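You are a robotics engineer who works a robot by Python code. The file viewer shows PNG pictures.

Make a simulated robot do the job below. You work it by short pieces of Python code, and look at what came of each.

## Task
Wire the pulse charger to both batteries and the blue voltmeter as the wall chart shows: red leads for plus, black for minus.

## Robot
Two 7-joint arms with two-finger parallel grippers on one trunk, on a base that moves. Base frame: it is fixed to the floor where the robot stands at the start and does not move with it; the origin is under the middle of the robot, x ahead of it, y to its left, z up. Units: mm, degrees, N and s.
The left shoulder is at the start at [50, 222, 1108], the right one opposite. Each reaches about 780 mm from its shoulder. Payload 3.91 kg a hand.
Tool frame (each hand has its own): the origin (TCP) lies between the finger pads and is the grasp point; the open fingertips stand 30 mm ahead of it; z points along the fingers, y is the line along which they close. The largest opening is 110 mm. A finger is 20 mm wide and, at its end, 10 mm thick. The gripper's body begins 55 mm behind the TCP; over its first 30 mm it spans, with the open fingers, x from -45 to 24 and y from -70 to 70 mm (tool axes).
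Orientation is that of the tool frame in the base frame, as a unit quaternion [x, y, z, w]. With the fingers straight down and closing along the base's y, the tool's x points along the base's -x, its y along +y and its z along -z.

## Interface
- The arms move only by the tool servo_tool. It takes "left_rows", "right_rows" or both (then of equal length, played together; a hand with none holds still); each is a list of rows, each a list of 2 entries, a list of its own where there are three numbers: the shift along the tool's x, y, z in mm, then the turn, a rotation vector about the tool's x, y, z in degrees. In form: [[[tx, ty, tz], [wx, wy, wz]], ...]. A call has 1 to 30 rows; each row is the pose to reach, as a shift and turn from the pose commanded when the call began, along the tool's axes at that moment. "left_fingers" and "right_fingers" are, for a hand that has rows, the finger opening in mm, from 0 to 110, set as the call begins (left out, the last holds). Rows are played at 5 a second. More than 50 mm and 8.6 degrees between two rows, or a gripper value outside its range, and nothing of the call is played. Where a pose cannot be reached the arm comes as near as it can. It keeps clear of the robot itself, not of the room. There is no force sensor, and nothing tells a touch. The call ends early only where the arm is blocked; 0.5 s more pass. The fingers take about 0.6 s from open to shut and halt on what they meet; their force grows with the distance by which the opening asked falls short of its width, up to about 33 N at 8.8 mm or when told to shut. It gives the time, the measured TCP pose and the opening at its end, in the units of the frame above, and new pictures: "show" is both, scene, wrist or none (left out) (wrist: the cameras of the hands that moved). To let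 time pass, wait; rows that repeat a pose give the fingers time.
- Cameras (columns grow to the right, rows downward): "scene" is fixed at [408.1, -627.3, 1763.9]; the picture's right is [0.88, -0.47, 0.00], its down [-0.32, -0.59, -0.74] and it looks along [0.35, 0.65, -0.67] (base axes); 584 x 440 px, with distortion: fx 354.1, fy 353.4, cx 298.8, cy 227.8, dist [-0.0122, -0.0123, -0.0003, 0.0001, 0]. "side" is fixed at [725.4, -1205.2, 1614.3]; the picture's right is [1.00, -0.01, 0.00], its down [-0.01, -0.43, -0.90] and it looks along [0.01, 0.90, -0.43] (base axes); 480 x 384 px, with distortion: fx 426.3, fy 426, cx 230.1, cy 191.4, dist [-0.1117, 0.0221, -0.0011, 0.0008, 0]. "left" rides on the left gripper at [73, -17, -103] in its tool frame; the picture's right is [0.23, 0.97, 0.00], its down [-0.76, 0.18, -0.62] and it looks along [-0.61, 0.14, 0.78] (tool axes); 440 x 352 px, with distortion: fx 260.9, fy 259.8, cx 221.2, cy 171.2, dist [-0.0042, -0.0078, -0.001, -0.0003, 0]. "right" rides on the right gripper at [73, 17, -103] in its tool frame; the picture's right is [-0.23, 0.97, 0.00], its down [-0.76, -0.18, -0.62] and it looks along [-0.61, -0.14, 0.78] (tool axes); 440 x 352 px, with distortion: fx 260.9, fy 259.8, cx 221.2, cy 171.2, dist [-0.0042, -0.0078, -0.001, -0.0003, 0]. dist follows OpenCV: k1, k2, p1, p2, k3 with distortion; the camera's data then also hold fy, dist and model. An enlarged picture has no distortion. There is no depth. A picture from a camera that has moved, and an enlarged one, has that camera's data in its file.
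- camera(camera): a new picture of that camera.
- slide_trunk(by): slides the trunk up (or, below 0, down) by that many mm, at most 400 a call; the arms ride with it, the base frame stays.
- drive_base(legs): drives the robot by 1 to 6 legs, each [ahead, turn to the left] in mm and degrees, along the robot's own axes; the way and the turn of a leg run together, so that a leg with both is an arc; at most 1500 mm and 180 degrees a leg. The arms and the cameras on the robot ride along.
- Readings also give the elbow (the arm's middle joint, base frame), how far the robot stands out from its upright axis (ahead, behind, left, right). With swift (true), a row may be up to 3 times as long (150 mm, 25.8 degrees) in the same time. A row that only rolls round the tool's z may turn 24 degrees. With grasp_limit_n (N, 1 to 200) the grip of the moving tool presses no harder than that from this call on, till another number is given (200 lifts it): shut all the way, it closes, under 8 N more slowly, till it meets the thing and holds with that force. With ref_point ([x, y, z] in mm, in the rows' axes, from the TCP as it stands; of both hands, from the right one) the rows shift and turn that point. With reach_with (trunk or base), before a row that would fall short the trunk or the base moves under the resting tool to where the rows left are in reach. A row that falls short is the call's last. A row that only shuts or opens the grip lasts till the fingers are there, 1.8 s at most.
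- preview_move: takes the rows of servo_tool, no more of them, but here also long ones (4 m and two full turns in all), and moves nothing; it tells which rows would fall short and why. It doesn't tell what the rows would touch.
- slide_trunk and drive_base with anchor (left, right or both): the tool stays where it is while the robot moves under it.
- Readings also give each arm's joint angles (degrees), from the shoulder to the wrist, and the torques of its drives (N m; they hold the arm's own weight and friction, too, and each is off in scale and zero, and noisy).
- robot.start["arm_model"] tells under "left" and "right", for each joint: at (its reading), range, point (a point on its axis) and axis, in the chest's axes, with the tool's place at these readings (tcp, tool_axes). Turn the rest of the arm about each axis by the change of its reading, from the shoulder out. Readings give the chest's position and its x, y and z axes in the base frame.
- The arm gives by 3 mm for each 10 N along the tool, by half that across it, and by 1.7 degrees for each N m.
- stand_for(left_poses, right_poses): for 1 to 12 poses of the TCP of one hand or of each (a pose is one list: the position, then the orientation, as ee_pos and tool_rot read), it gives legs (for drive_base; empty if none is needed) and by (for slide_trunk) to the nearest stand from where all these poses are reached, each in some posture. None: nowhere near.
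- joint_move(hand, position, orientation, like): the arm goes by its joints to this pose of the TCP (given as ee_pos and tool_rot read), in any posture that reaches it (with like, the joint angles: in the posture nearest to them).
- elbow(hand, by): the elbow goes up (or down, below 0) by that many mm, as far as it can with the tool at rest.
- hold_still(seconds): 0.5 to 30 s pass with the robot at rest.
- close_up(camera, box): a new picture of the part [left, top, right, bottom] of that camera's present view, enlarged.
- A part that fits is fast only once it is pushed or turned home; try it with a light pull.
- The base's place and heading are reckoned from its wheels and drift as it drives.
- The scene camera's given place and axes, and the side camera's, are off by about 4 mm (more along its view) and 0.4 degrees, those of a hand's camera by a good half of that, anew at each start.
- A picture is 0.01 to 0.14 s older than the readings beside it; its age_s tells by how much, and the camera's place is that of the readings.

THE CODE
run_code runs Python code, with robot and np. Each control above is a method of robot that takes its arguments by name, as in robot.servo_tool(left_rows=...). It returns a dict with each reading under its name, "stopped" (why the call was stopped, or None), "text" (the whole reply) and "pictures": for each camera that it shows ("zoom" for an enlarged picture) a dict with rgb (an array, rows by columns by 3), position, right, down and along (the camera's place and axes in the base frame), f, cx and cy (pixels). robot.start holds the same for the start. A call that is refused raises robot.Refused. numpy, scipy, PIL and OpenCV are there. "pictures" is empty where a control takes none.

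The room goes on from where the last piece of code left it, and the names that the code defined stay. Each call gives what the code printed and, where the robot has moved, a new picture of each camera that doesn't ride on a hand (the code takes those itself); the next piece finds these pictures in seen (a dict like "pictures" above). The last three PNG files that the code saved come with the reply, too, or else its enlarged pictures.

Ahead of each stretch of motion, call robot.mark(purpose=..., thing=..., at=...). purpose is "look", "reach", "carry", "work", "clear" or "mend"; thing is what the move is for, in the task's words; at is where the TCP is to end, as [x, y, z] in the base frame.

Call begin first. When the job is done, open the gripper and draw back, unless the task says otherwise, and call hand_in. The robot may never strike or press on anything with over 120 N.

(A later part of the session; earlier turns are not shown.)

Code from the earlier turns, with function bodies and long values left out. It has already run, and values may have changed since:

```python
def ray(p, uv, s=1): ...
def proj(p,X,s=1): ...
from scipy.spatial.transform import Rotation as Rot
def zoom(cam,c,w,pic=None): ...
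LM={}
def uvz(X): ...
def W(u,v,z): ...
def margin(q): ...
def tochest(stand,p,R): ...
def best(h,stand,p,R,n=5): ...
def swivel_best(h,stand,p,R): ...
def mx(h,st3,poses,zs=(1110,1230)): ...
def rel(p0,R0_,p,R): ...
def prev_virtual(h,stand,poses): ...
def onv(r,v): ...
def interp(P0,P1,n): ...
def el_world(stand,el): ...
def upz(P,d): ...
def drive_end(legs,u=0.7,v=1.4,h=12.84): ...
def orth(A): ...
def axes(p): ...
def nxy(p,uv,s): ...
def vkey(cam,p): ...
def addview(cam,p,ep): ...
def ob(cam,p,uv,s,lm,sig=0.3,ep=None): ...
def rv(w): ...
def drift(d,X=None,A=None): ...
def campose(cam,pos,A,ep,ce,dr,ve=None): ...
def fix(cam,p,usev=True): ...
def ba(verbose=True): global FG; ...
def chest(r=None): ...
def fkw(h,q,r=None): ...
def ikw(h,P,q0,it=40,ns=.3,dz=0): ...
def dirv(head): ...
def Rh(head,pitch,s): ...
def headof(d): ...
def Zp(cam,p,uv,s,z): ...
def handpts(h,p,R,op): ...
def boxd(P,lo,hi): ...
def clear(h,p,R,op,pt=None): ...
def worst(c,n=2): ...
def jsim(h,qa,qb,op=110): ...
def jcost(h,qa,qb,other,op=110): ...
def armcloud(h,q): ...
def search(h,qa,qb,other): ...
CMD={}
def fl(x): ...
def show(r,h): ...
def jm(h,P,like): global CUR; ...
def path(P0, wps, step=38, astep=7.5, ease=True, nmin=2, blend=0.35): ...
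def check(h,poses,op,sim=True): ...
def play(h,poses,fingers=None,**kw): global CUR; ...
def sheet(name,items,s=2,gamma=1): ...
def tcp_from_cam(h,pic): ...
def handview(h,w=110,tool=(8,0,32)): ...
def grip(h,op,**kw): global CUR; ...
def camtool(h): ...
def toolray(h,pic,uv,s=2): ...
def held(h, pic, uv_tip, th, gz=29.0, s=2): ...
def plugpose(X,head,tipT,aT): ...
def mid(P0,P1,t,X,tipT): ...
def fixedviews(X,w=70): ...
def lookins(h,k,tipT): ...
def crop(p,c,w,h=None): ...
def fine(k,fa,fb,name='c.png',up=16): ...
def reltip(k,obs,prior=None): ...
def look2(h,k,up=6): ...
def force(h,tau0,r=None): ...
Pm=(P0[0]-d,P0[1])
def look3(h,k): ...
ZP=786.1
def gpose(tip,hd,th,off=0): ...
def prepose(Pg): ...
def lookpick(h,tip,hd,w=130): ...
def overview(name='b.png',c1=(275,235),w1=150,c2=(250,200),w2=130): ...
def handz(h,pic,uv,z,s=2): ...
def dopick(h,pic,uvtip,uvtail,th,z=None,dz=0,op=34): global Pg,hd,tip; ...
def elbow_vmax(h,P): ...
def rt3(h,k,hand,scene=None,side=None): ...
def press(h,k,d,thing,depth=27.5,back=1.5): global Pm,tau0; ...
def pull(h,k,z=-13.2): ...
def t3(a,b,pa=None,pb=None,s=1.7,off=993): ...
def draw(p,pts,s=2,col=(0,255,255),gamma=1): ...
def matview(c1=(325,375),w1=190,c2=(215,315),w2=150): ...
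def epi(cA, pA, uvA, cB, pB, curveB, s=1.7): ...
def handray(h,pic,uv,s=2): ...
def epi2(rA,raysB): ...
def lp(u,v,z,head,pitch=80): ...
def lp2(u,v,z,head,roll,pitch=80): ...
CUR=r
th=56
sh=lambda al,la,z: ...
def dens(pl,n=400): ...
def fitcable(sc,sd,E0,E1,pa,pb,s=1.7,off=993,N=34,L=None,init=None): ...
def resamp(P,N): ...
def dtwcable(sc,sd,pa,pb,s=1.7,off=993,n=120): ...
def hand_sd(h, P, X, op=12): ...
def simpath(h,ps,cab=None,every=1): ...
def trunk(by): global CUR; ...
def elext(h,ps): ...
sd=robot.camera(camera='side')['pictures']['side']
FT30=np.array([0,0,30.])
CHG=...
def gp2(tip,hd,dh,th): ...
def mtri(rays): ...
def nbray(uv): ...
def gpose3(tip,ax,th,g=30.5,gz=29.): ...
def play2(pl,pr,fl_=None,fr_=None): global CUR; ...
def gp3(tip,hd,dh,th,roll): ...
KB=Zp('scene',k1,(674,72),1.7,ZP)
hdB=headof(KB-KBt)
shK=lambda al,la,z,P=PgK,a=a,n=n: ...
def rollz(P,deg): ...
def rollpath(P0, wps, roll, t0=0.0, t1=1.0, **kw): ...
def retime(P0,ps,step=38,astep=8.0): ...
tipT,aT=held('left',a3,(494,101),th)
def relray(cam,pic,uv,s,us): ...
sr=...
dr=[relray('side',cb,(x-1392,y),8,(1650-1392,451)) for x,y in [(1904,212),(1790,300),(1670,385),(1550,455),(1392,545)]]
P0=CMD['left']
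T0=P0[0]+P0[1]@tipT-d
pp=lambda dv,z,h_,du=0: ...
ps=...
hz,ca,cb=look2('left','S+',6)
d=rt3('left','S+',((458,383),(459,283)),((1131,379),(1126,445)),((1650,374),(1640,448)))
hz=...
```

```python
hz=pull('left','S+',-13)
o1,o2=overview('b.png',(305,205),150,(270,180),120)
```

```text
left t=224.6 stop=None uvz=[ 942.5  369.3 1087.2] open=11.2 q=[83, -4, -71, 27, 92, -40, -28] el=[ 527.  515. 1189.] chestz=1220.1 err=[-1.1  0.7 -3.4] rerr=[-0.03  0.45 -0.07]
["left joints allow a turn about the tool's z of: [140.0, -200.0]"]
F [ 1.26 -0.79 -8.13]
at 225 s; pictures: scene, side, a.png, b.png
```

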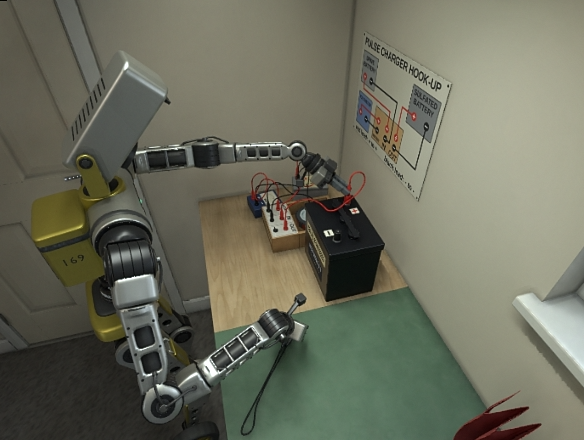

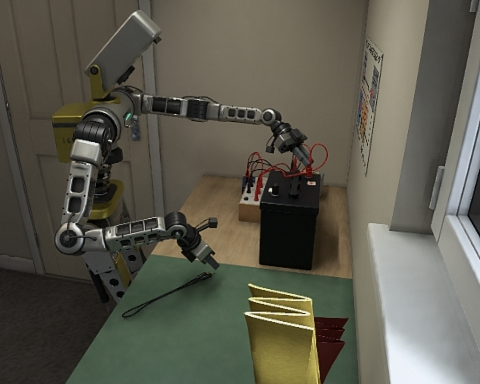

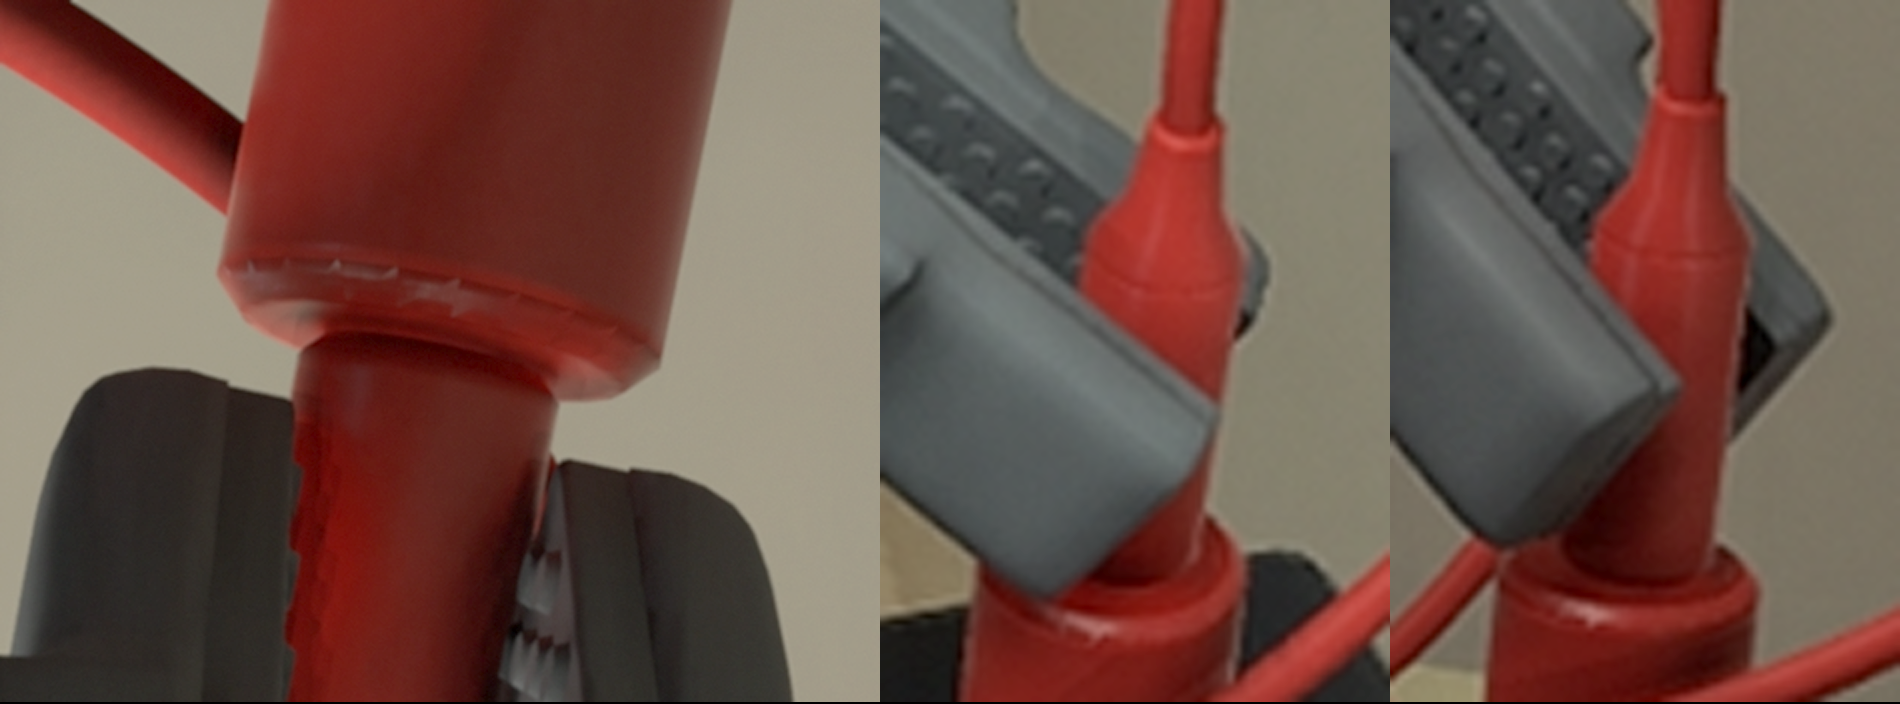

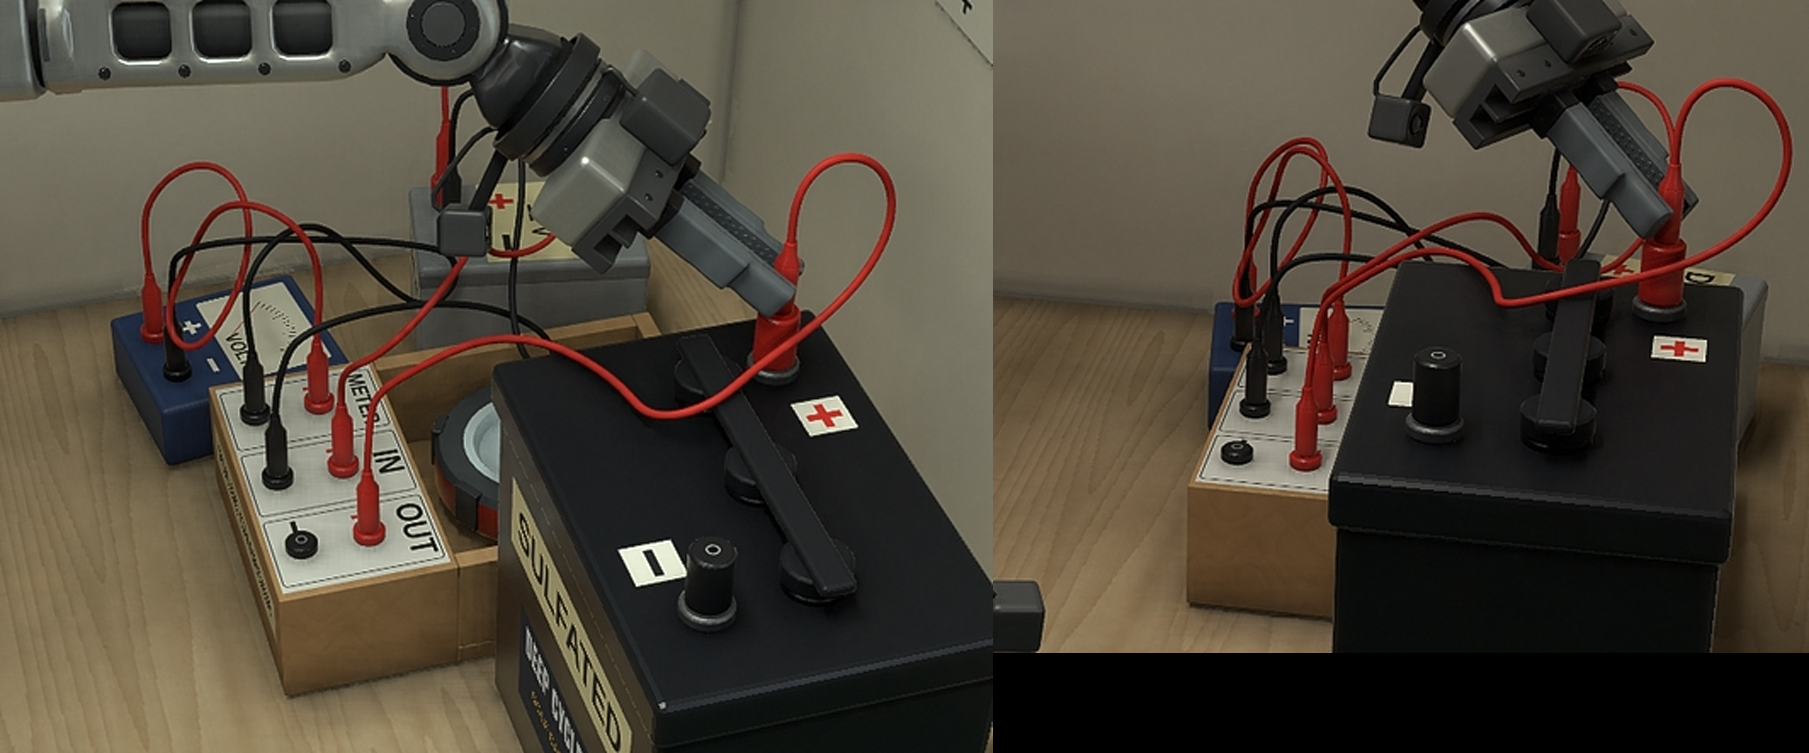

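```python
P0=(Pm[0]+[0,0,-16],Pm[1]); P1=(P0[0]-P0[1][:,2]*55,P0[1])
P3=(W(625,505,1100),Rh(-10,42,-1))
ps=path(P0,[P1,mid(P1,P3,.5,W(790,450,1135),FT30),P3]); simpath('left',ps,None,3); print(elext('left',ps))
if check('left',ps,34) and max(elext('left',ps))<810:
    robot.mark(purpose='clear',thing='red lead, SULFATED battery plus',at=fl(P3[0]))
    play('left',[P0,P0],34); play('left',ps)
aK=lookpick('right',KB,hdB,150)
o1,o2=overview('b.png',(305,205),150,(270,180),120)
```

```text
0 [83, 3, -74, 40, 89, -40, -18] 0.0 tip [951, 365, 1054] el [523, 550, 1188] 553  [('bat', 28), ('S-', 146)]
3 [87, 27, -81, 80, 73, -44, 16] 0.0 tip [864, 412, 1089] el [474, 660, 1210] 661  [('bat', 63), ('wall', 115)]
6 [89, 43, -81, 107, 64, -55, 37] 0.0 tip [769, 457, 1099] el [412, 721, 1220] 722  [('wall', 53), ('bat', 103)]
9 [86, 58, -81, 130, 54, -62, 53] 0.0 tip [674, 491, 1065] el [346, 758, 1210] 758  [('wall', 17), ('bat', 165)]
11 [84, 63, -82, 136, 51, -64, 57] 0.0 tip [642, 502, 1053] el [322, 766, 1207] 767  [('wall', 8), ('bat', 193)]
[618, 659, 692, 719, 741, 760, 777, 791, 803, 812, 818, 821]
n 12 clear [('wall', 8), ('bat', 28), ('S-', 142), ('back', 149)] margin 7 e 0.0 q [84.0, 63.0, -82.0, 136.0, 51.0, -64.0, 57.0] | every row is in reach
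at 225 s; pictures: scene, side, a.png, b.png
```

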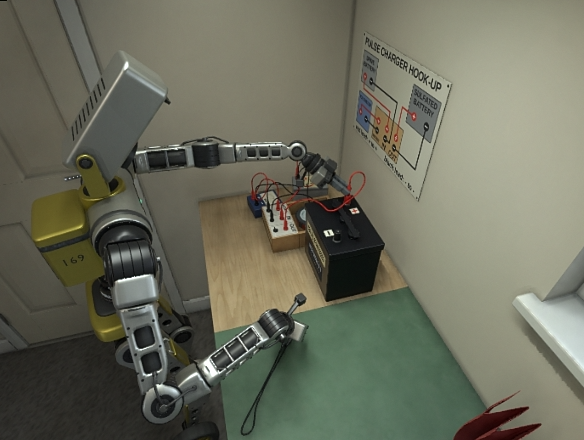

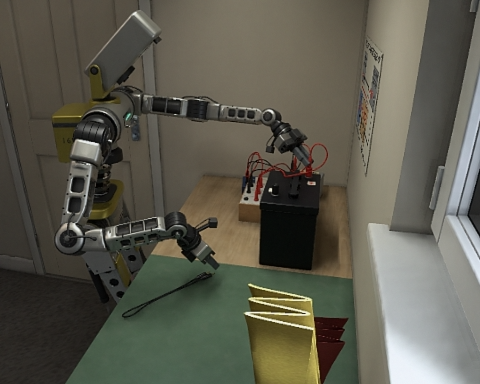

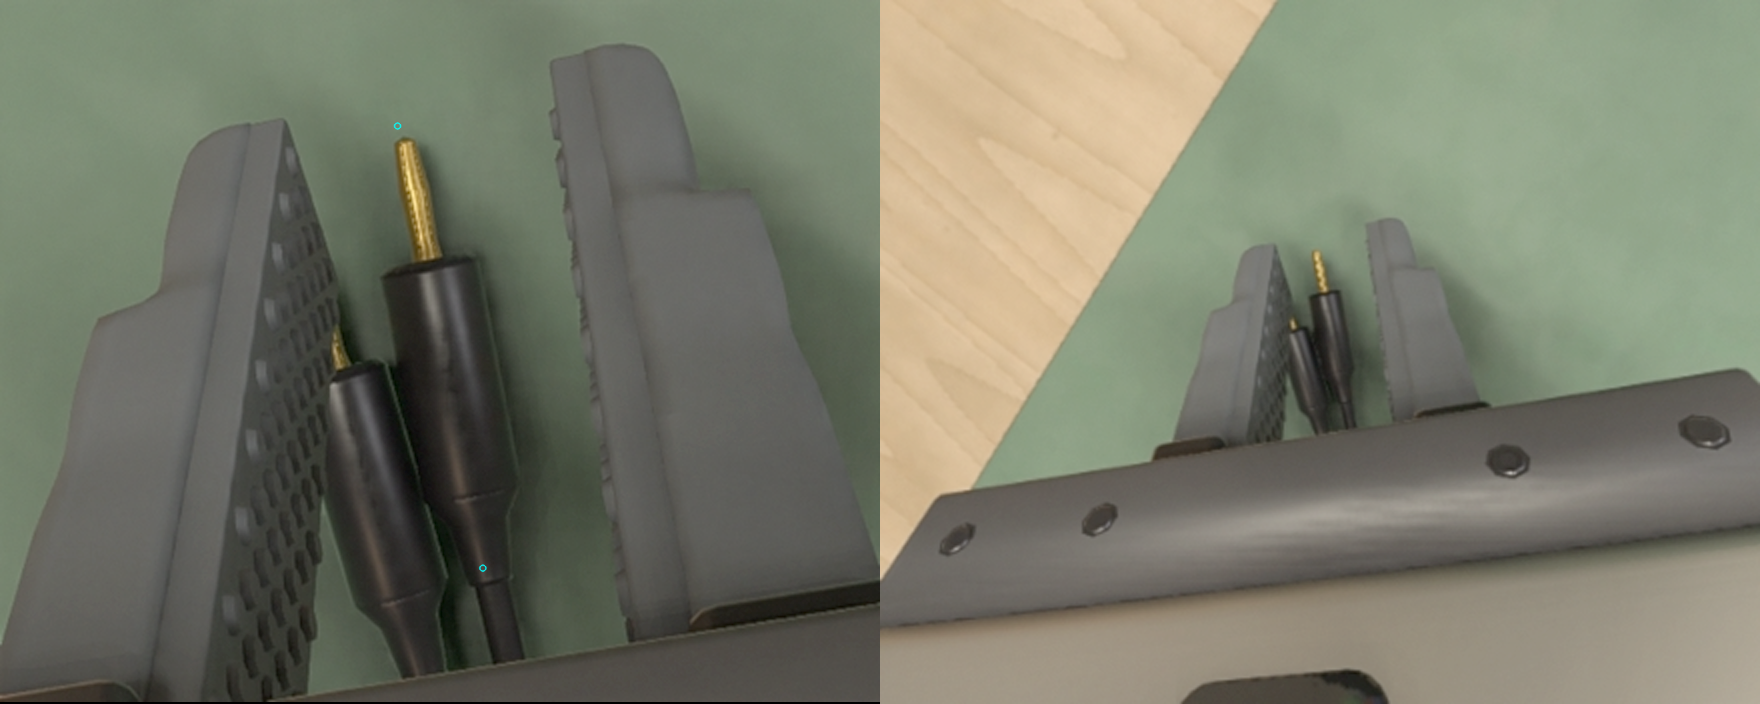

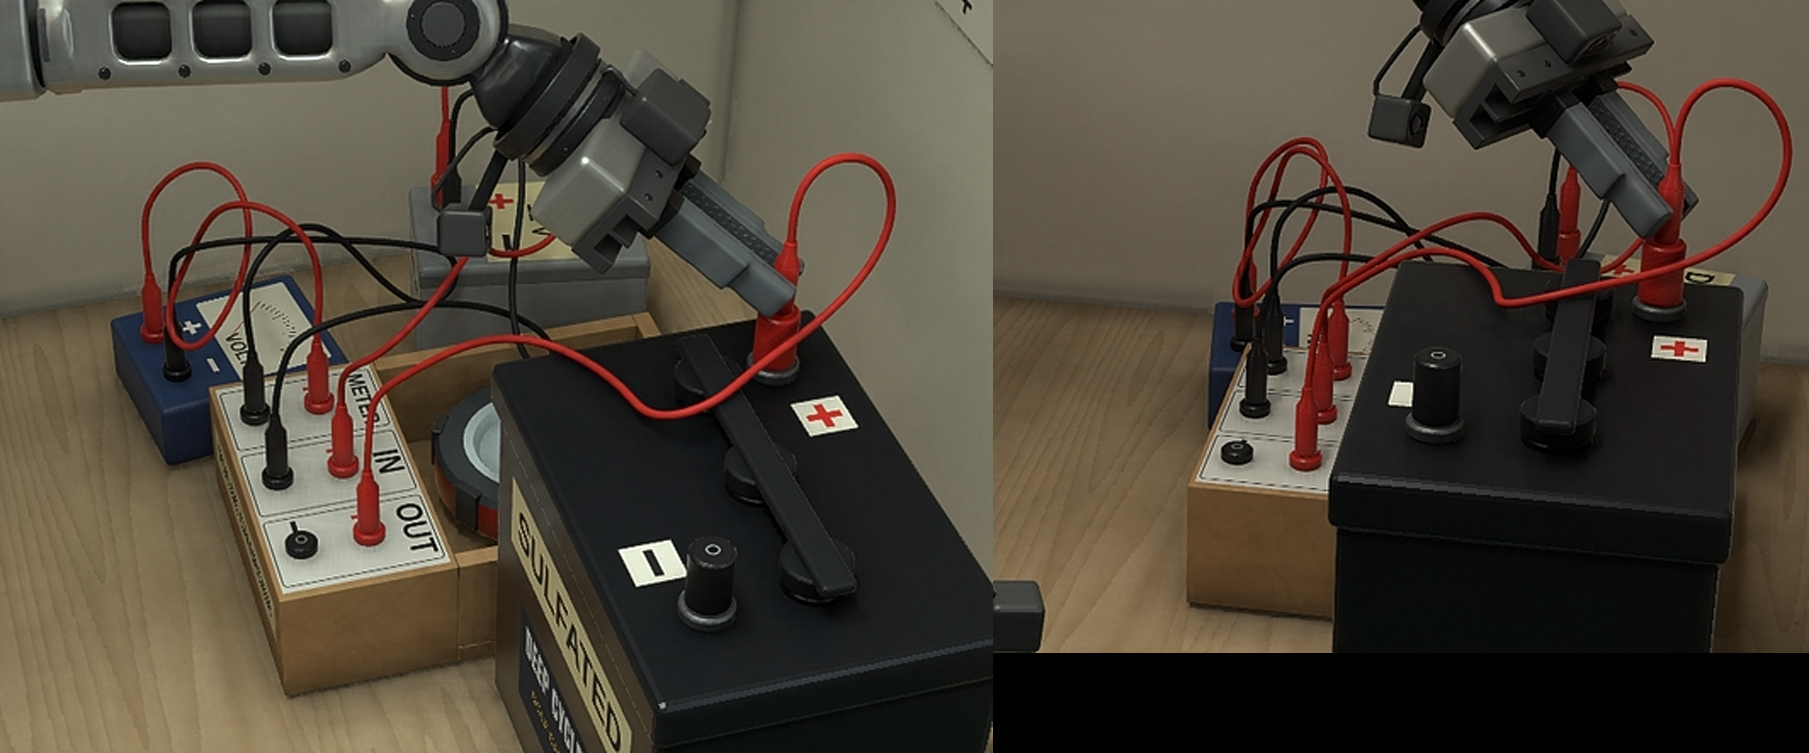

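```python
P3=(W(680,540,1150),Rh(15,50,-1))
ps=path(P0,[P1,mid(P1,P3,.5,W(800,460,1145),FT30),P3]); simpath('left',ps,None,3); print(elext('left',ps))
if check('left',ps,34) and max(elext('left',ps))<805:
    robot.mark(purpose='clear',thing='red lead, SULFATED battery plus',at=fl(P3[0]))
    play('left',[P0,P0],34); play('left',ps)
aK=lookpick('right',KB,hdB,150)
o1,o2=overview('b.png',(305,205),150,(270,180),120)
```

```text
0 [83, 3, -74, 40, 89, -40, -18] 0.0 tip [951, 365, 1054] el [523, 550, 1188] 553  [('bat', 28), ('S-', 146)]
3 [90, 25, -83, 80, 70, -47, 25] 0.0 tip [867, 417, 1094] el [478, 654, 1221] 655  [('bat', 68), ('wall', 120)]
6 [95, 38, -83, 103, 62, -67, 52] 0.0 tip [777, 476, 1114] el [432, 704, 1246] 704  [('wall', 71), ('bat', 115)]
9 [98, 47, -85, 117, 63, -82, 69] 0.0 tip [699, 537, 1102] el [392, 732, 1254] 732  [('wall', 42), ('bat', 182)]
10 [99, 48, -85, 118, 63, -84, 71] 0.0 tip [690, 543, 1101] el [388, 735, 1256] 735  [('wall', 39), ('bat', 190)]
[618, 658, 688, 711, 729, 744, 757, 768, 777, 783, 785]
n 11 clear [('bat', 28), ('wall', 39), ('S-', 142), ('back', 149)] margin 26 e 0.0 q [99.0, 48.0, -85.0, 118.0, 63.0, -84.0, 71.0] | every row is in reach
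left t=225.3 stop=None uvz=[ 942.9  368.8 1087.4] open=34.3 q=[83, -4, -71, 27, 92, -40, -29] el=[ 529.  514. 1189.] chestz=1220.3 err=[-0.7  0.2 -0.2] rerr=[-0.16  0.   -0.27]
["left joints allow a turn about the tool's z of: [140.0, -200.0]"]
left t=228.0 stop=None uvz=[ 676.   539.8 1149.3] open=34.3 q=[104, 49, -91, 118, 64, -81, 73] el=[ 384.  733. 1271.] chestz=1219.0 err=[-4.  -0.2 -0.7] rerr=[ 0.05 -0.12 -0.2 ]
["left joints allow a turn about the tool's z of: [250.0, -120.0]"]
at 228 s; pictures: scene, side, a.png, b.png
```

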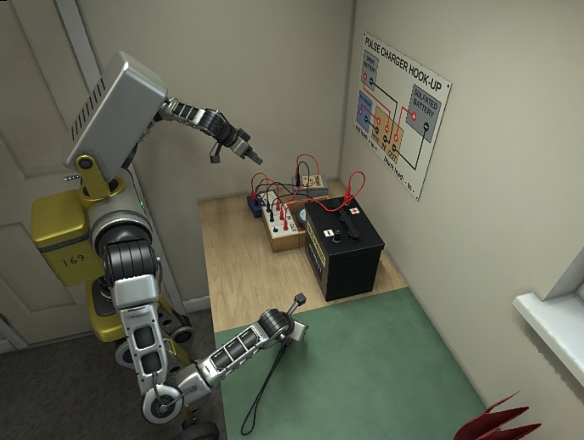

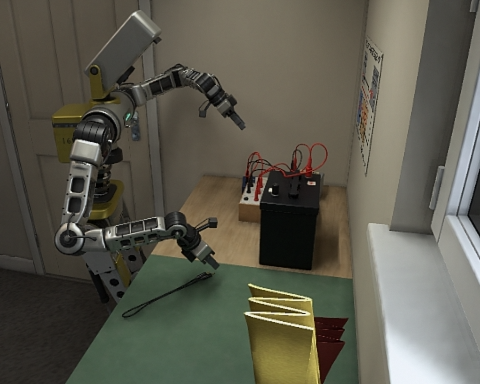

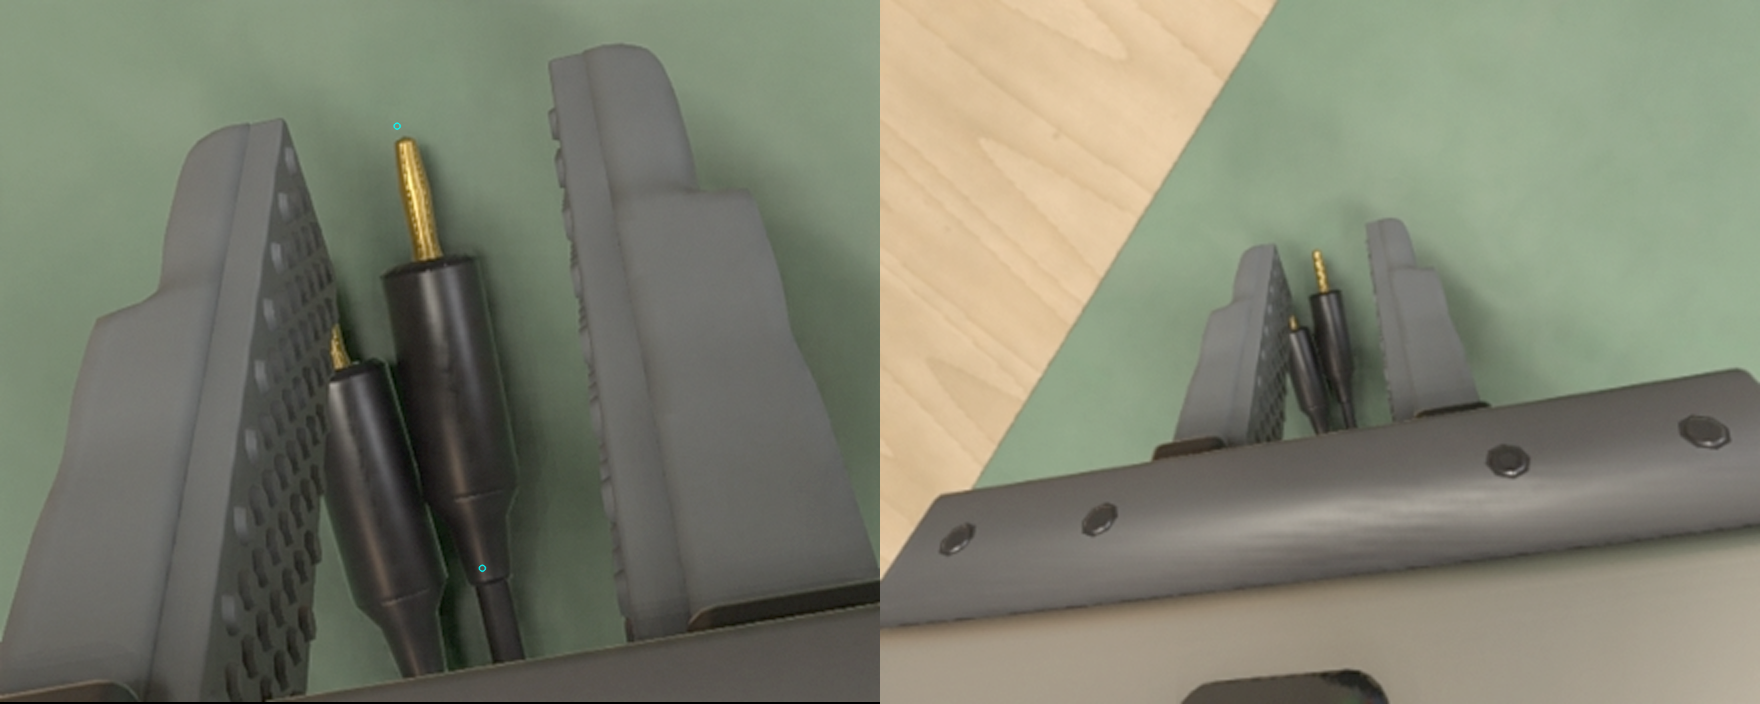

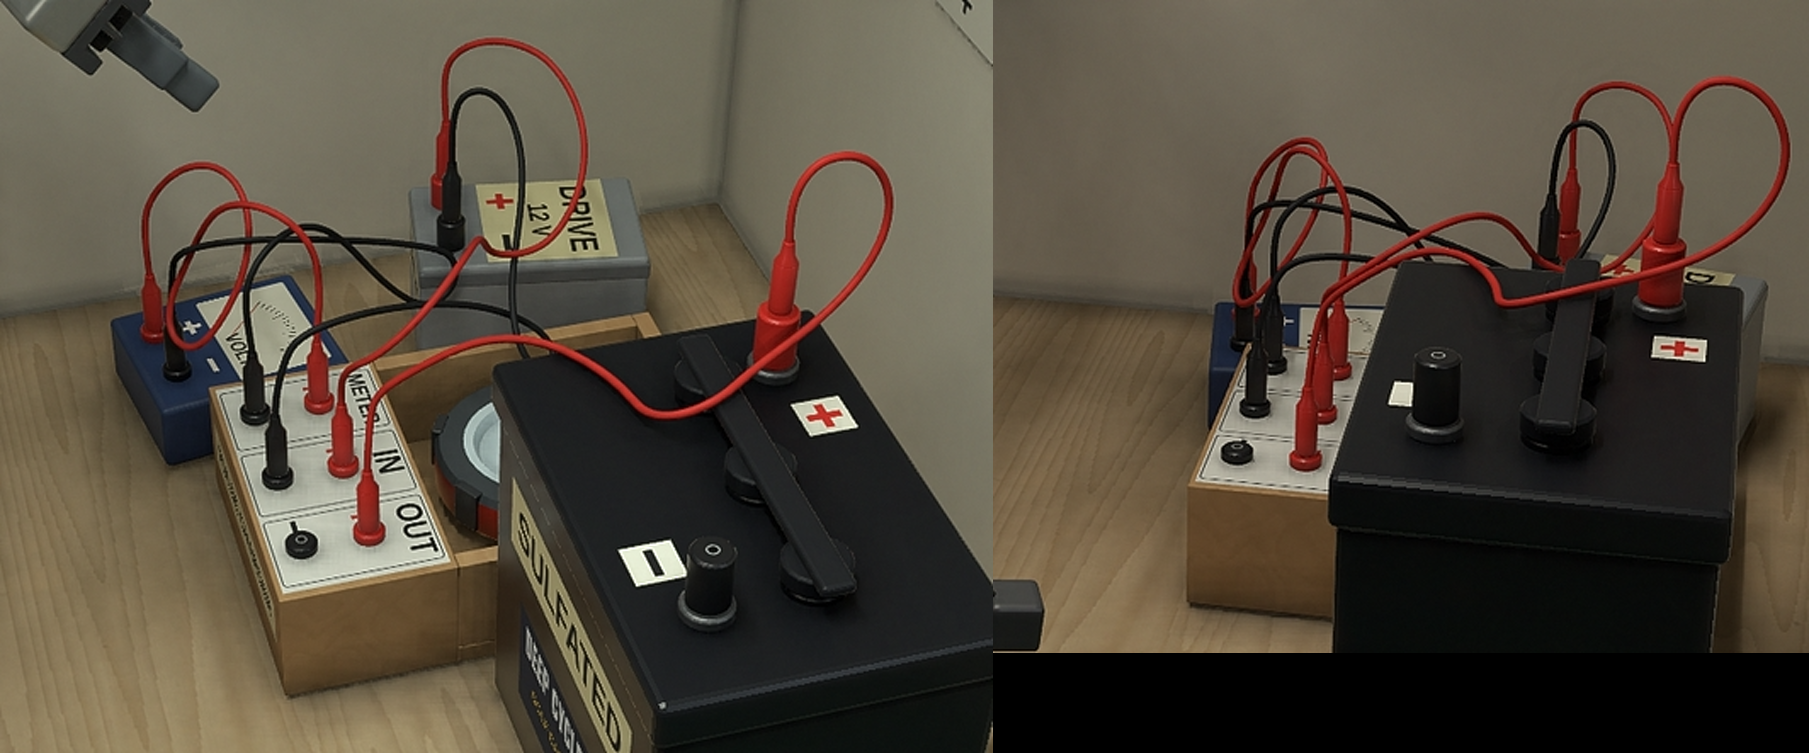

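```python
tip=handz('right',aK,(405,141),ZP); tail=handz('right',aK,(491,579),ZP); hd=headof(tip-tail); print(uvz(tip),hd,np.linalg.norm(tip-tail))
PgK=upz(gpose(tip,hdB,th),-.3); a=dirv(hdB); n=dirv(hdB+90)
shK=lambda al,la,z,P=PgK,a=a,n=n:(P[0]+a*al+n*la+[0,0,z],P[1])
robot.mark(purpose='reach',thing='black lead for SULFATED battery minus',at=fl(shK(0,-21,0)[0]))
ps=path(CMD['right'],[shK(33,-8.5,14),shK(33,-8.5,0)],step=18)+[shK(33,-13,0),shK(32.5,-22,0),shK(32,-31,0),shK(31.5,-35,0)]
if check('right',ps,24): play('right',ps)
a1=handview('right',170,tool=(-5,0,20)); z1=zoom('side',proj(fix('side',sd),tip-a*25),56); sheet('a.png',[('right',a1,[]),('side',z1,[])],gamma=.7)
```

```text
[701.09  69.71 786.1 ] 47.207476805643054 57.595381208896384
n 9 clear [('table', 0), ('bat', 119), ('S-', 170), ('chg', 330)] margin 20 e 0.0 q [-5.0, 18.0, 17.0, 100.0, 43.0, -76.0, 133.0] | every row is in reach
right t=230.2 stop=None uvz=[716.   34.6 810.3] open=23.9 q=[-8, 35, 3, 100, 53, -63, 146] el=[ 366. -120.  974.] chestz=1219.0 err=[-0.3 -0.1  0.5] rerr=[0.23 0.06 0.08]
["right joints allow a turn about the tool's z of: [50.0, -350.0]"]
at 230 s; pictures: scene, side, a.png
```

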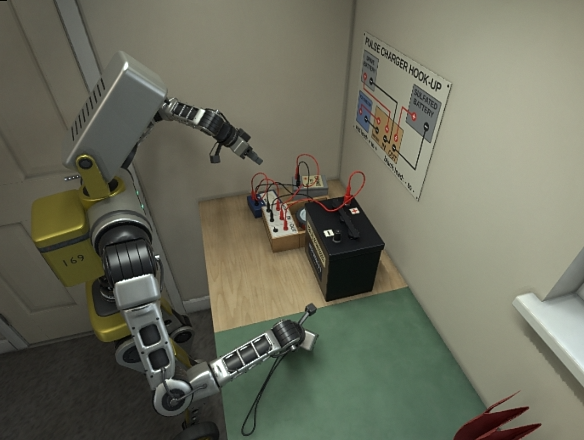

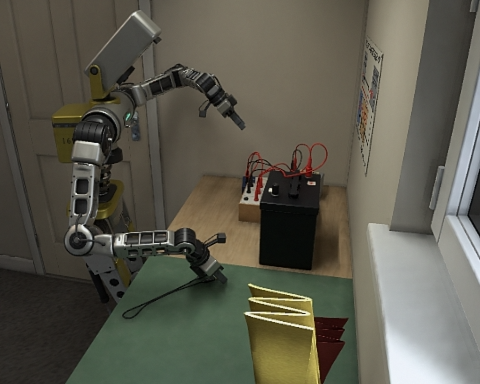

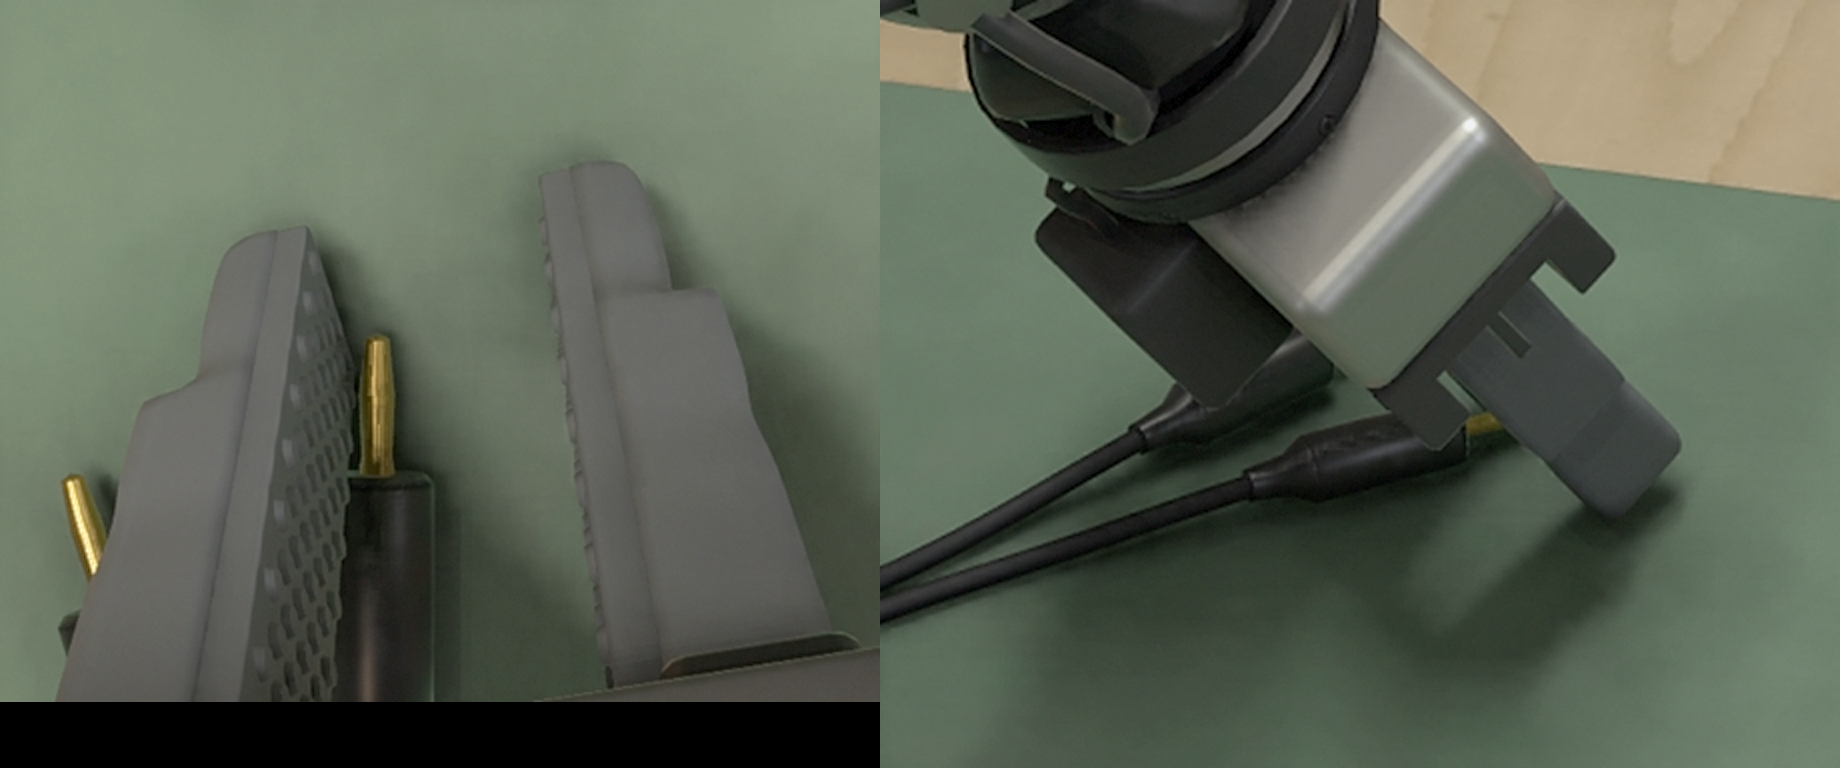

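```python
tip=handz('right',a1,(378,338),ZP); pb=handz('right',a1,(377,478),ZP); e1=handz('right',a1,(436,490),ZP); e2=handz('right',a1,(434,695),ZP); KAn=handz('right',a1,(70,478),ZP)
tl=Zp('side',z1,(1252-880,486),2,ZP); print(uvz(tip),headof(tip-pb),headof(e1-e2),headof(tip-tl),np.linalg.norm(tip-tl),uvz(KAn))
hd=(headof(e1-e2)+headof(tip-tl))/2
Pg=upz(gpose(tip,hd,th),-.5); P0=CMD['right']
Pq=(Pg[0]+dirv(hd)*29-dirv(hd+90)*2.5+[0,0,.5],Pg[1])
KApts=np.array([KAn-dirv(52)*t for t in np.arange(15,46,3)]); print(hand_sd('right',Pg,KApts,24),hand_sd('right',Pq,KApts,24))
ps=path(P0,[Pq,Pg],step=12,astep=5,blend=.1)
if check('right',ps,24) and play('right',ps):
    z=handview('right',130); sheet('c.png',[('right',z,[])],gamma=.7)
```

```text
[718.03  48.69 786.1 ] 35.32504241441509 35.415637980375685 34.807045981838364 55.79840353895265 [683.44  68.75 786.1 ]
{'fing': 4, 'body': 67, 'mot': 74, 'cam': 140, 'brk': 140, 'wr': 112} {'fing': 17, 'body': 56, 'mot': 58, 'cam': 143, 'brk': 137, 'wr': 96}
n 7 clear [('table', 0), ('bat', 122), ('S-', 173), ('chg', 335)] margin 21 e 0.0 q [-13.0, 9.0, 23.0, 110.0, 35.0, -75.0, 140.0] | every row is in reach
right t=232.1 stop=None uvz=[678.6  21.3 810. ] open=24.1 q=[-18, 24, 13, 110, 41, -65, 152] el=[309. -84. 953.] chestz=1218.7 err=[-1.2 -0.6  0.4] rerr=[ 0.04 -0.13  0.26]
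["right joints allow a turn about the tool's z of: [40.0, -360.0]"]
at 232 s; pictures: scene, side, c.png
```

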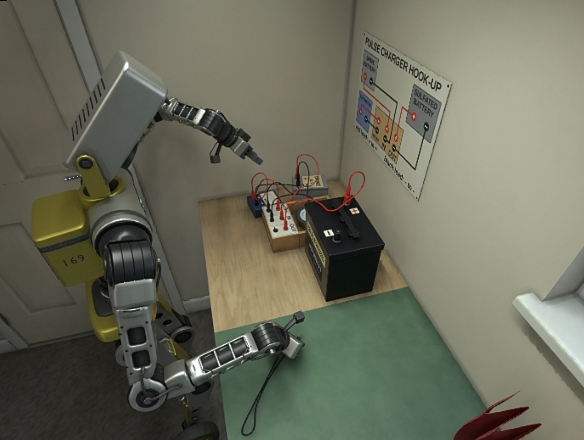

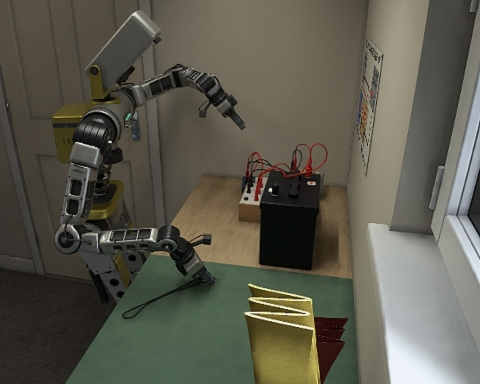

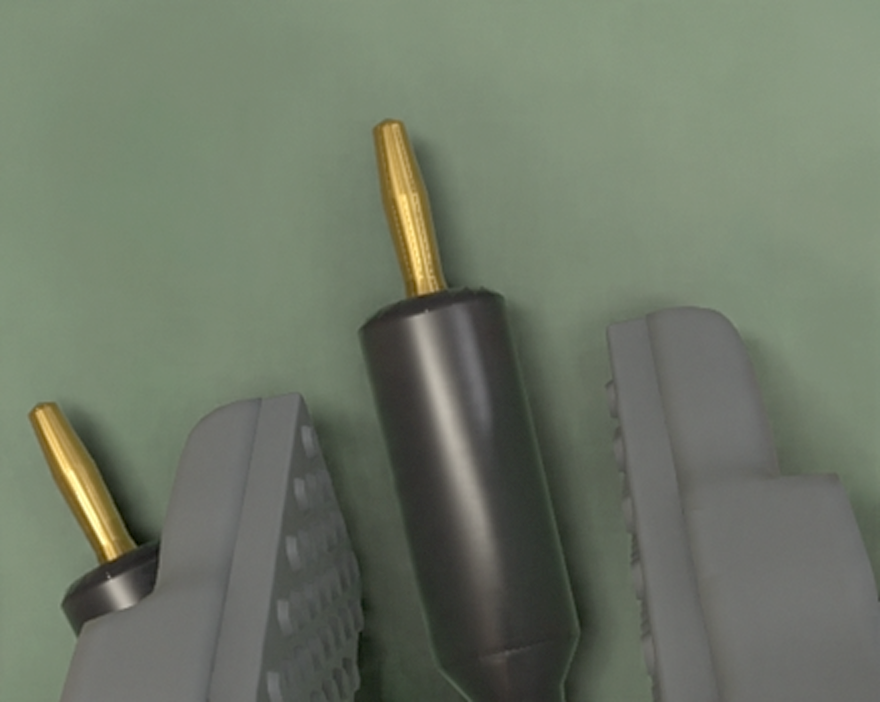

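```python
grip('right',0); a3=handview('right',120); sheet('a.png',[('right',a3,[])],gamma=.7)
```

```text
right t=232.7 stop=None uvz=[680.7  20.9 809.8] open=11.4 q=[-18, 23, 13, 110, 41, -65, 153] el=[307. -88. 957.] chestz=1218.7 err=[ 0.9 -0.9  0.2] rerr=[ 0.13 -0.09 -0.06]
["right joints allow a turn about the tool's z of: [40.0, -360.0]"]
at 233 s; pictures: scene, side, a.png
```

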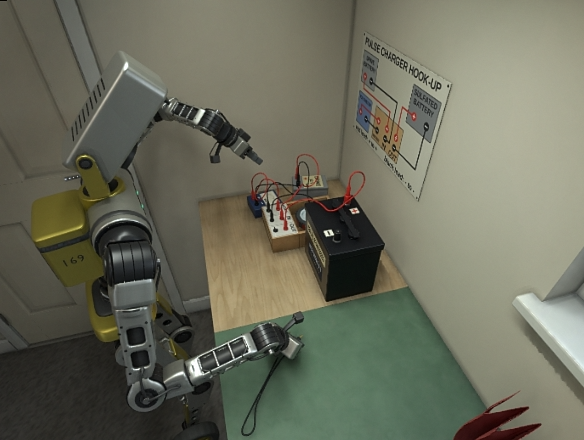

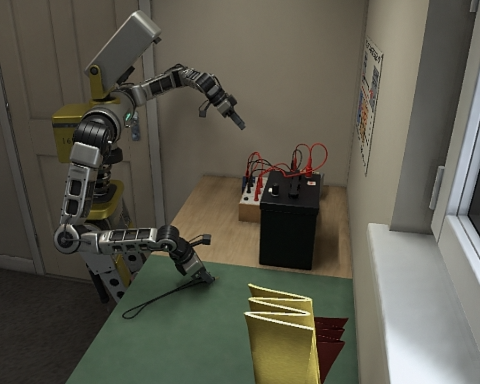

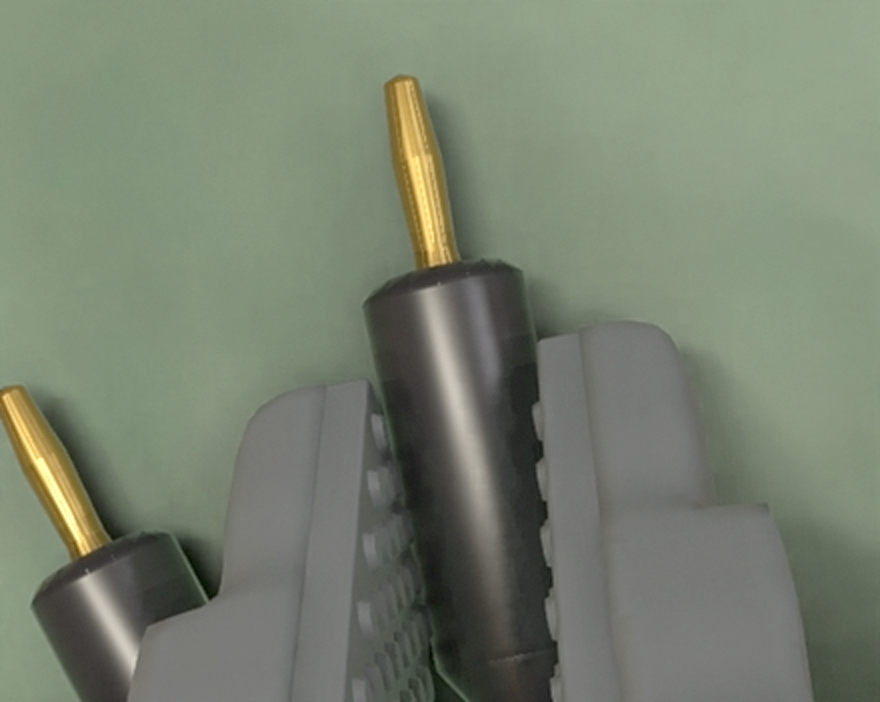

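```python
tipT,aT=held('right',a3,(401,78),th); print(tipT)
P0=CMD['right']; Ph=plugpose(LM['O-']+[0,0,12],45,tipT,aT)
un=lambda P:rollz(P,180)   # the same pose without the half roll
Pl=upz(P0,55)
wp=[un(plugpose(W(680,250,900),42,tipT,aT)),un(plugpose(W(700,410,895),45,tipT,aT)),un(Ph)]
ps=retime(P0,rollpath(P0,[Pl]+wp,-180,.1,.8,step=5,astep=2,ease=False,blend=1.4),step=32)
steps=[np.degrees(Rot.from_matrix(b[1]@a_[1].T).magnitude()) for a_,b in zip([P0]+ps[:-1],ps)]; print(len(ps),round(max(steps),1),np.abs(ps[-1][1]-Ph[1]).max())
CHG2=np.vstack([CHG]+[LM['O+']+[0,0,z] for z in range(0,110,10)])
simpath('right',ps,CHG2,2); check('right',ps,12); print(hand_sd('right',upz(Ph,-27),CHG2,30))
```

```text
[25.77 -0.27 46.38]
30 7.9 3.3306690738754696e-16
0 [-16, 20, 17, 113, 40, -71, 151] 0.0 tip [718, 49, 803] el [308, -67, 946] 229 [('body', 356), ('fing', 371)] [('table', 17), ('bat', 156)]
2 [-13, 16, 19, 121, 38, -80, 144] 0.0 tip [715, 71, 849] el [314, -44, 937] 249 [('body', 349), ('fing', 352)] [('table', 61), ('bat', 144)]
4 [-14, 14, 16, 124, 36, -78, 132] 0.0 tip [708, 108, 863] el [310, -37, 935] 270 [('fing', 321), ('body', 334)] [('table', 72), ('bat', 126)]
6 [-14, 16, 11, 127, 35, -75, 122] 0.0 tip [700, 140, 874] el [309, -42, 937] 286 [('fing', 297), ('body', 325)] [('table', 81), ('bat', 120)]
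8 [-14, 18, 6, 129, 33, -71, 112] 0.0 tip [693, 167, 882] el [313, -53, 940] 300 [('fing', 276), ('cam', 309)] [('table', 90), ('bat', 120)]
10 [-14, 21, 0, 130, 31, -67, 103] 0.0 tip [686, 191, 889] el [320, -65, 944] 312 [('fing', 255), ('cam', 298)] [('table', 100), ('bat', 120)]
12 [-12, 25, -6, 131, 28, -64, 94] 0.0 tip [680, 213, 895] el [332, -76, 949] 322 [('fing', 231), ('body', 284)] [('table', 110), ('bat', 122)]
14 [-9, 28, -12, 132, 24, -61, 86] 0.0 tip [675, 234, 900] el [348, -85, 954] 330 [('fing', 209), ('body', 265)] [('table', 119), ('bat', 125)]
16 [-6, 30, -19, 132, 20, -59, 78] 0.0 tip [672, 253, 904] el [367, -91, 958] 337 [('fing', 190), ('body', 250)] [('table', 128), ('bat', 129)]
18 [-1, 32, -27, 131, 16, -58, 69] 0.0 tip [671, 274, 907] el [390, -90, 961] 342 [('fing', 169), ('body', 234)] [('bat', 131), ('table', 132)]
20 [6, 32, -35, 129, 12, -59, 60] 0.0 tip [675, 296, 903] el [418, -81, 963] 346 [('fing', 145), ('body', 214)] [('bat', 125), ('table', 127)]
22 [14, 30, -43, 125, 9, -60, 50] 0.0 tip [682, 320, 900] el [447, -66, 966] 348 [('fing', 119), ('body', 194)] [('chg', 113), ('bat', 119)]
24 [21, 27, -51, 120, 7, -61, 40] 0.0 tip [690, 350, 897] el [477, -42, 971] 349 [('fing', 91), ('body', 171)] [('chg', 83), ('bat', 114)]
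26 [28, 19, -56, 111, 5, -61, 36] 0.0 tip [700, 402, 895] el [499, 6, 971] 349 [('fing', 59), ('body', 135)] [('chg', 50), ('bat', 106)]
28 [32, 11, -57, 98, 4, -57, 35] 0.0 tip [722, 449, 883] el [511, 52, 975] 348 [('fing', 31), ('body', 93)] [('chg', 35), ('bat', 89)]
29 [33, 10, -58, 96, 4, -57, 35] 0.0 tip [727, 457, 881] el [514, 59, 977] 348 [('fing', 24), ('body', 84)] [('chg', 33), ('bat', 85)]
n 30 clear [('table', 17), ('chg', 33), ('bat', 85), ('S-', 149)] margin 11 e 0.0 q [33.0, 10.0, -58.0, 96.0, 4.0, -57.0, 35.0] | right hand would fall short: row 26 (row 26: the arm would meet the robot's body; short by 13.0 mm and 192.0 degrees; another posture of the arm reaches the last pose; with reach_with the robot looks for a place from which the rows are in reach)
{'fing': 8, 'body': 65, 'mot': 72, 'cam': 106, 'brk': 127, 'wr': 108}
at 233 s; pictures: scene, side
```

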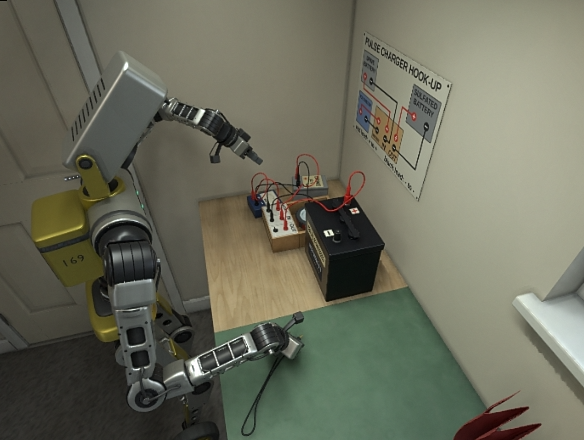

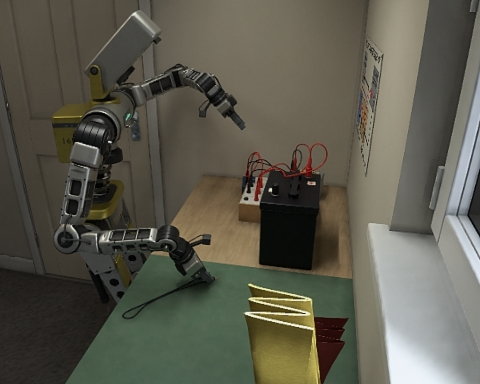

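```python
def rows_unwrapped(h,poses):
    rows=[];prev=np.zeros(3)
    for P in poses:
        t_,w_=rel(*CMD[h],*P); w_=np.array(w_); an=np.linalg.norm(w_)
        if an>1e-6:
            w2=w_/an*(an-360)
            if np.linalg.norm(w2-prev)<np.linalg.norm(w_-prev): w_=w2
        prev=w_; rows.append([t_,fl(w_)])
    return rows
rows=rows_unwrapped('right',ps); print(np.round([r[1] for r in rows[22:]]))
print(robot.preview_move(right_rows=rows)['text'])
```

```text
[[ -29.   14. -161.]
 [ -31.   13. -168.]
 [ -34.   12. -176.]
 [ -36.   11. -183.]
 [ -36.   11. -183.]
 [ -36.   11. -183.]
 [ -36.   11. -183.]
 [ -36.   11. -183.]]
every row is in reach
at 233 s; pictures: scene, side
```

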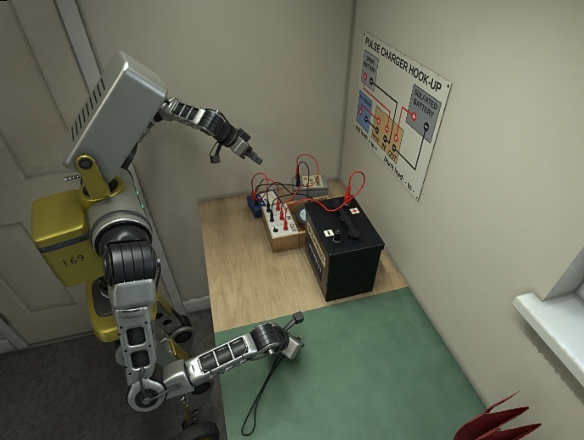

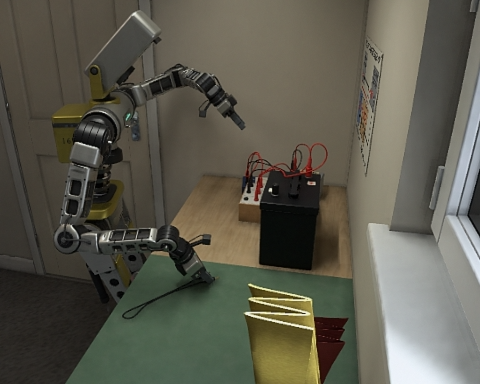

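```python
def play(h,poses,fingers=None,**kw):
    global CUR
    while poses:
        now,poses=poses[:30],poses[30:]
        a_={h+'_rows':rows_unwrapped(h,now)}
        if fingers is not None: a_[h+'_fingers']=fingers
        r=robot.servo_tool(**a_,**kw); CUR=r; CMD[h]=(now[-1][0].copy(),now[-1][1].copy()); show(r,h)
        if r['stopped'] or 'short' in r['text']: print('!!! STOP'); return False
    return True
robot.mark(purpose='carry',thing='black lead to OUT minus',at=fl(Ph[0]))
play('right',ps)
hz,ca,cb=look2('right','O-',10)
o1,o2=overview('b.png',(280,285),220,(215,230),190)
```

```text
right t=239.1 stop=None uvz=[710.6 442.4 928.4] open=11.4 q=[38, 12, -63, 96, 5, -56, 42] el=[533.  54. 991.] chestz=1218.4 err=[ 1.1  1.7 -0. ] rerr=[-0.01 -0.13 -0.11]
["right joints allow a turn about the tool's z of: [80.0, -310.0]"]
torques [9.76, -3.47, 3.64, 6.2, -0.33, 0.83, -0.13]
at 239 s; pictures: scene, side, a.png, b.png
```

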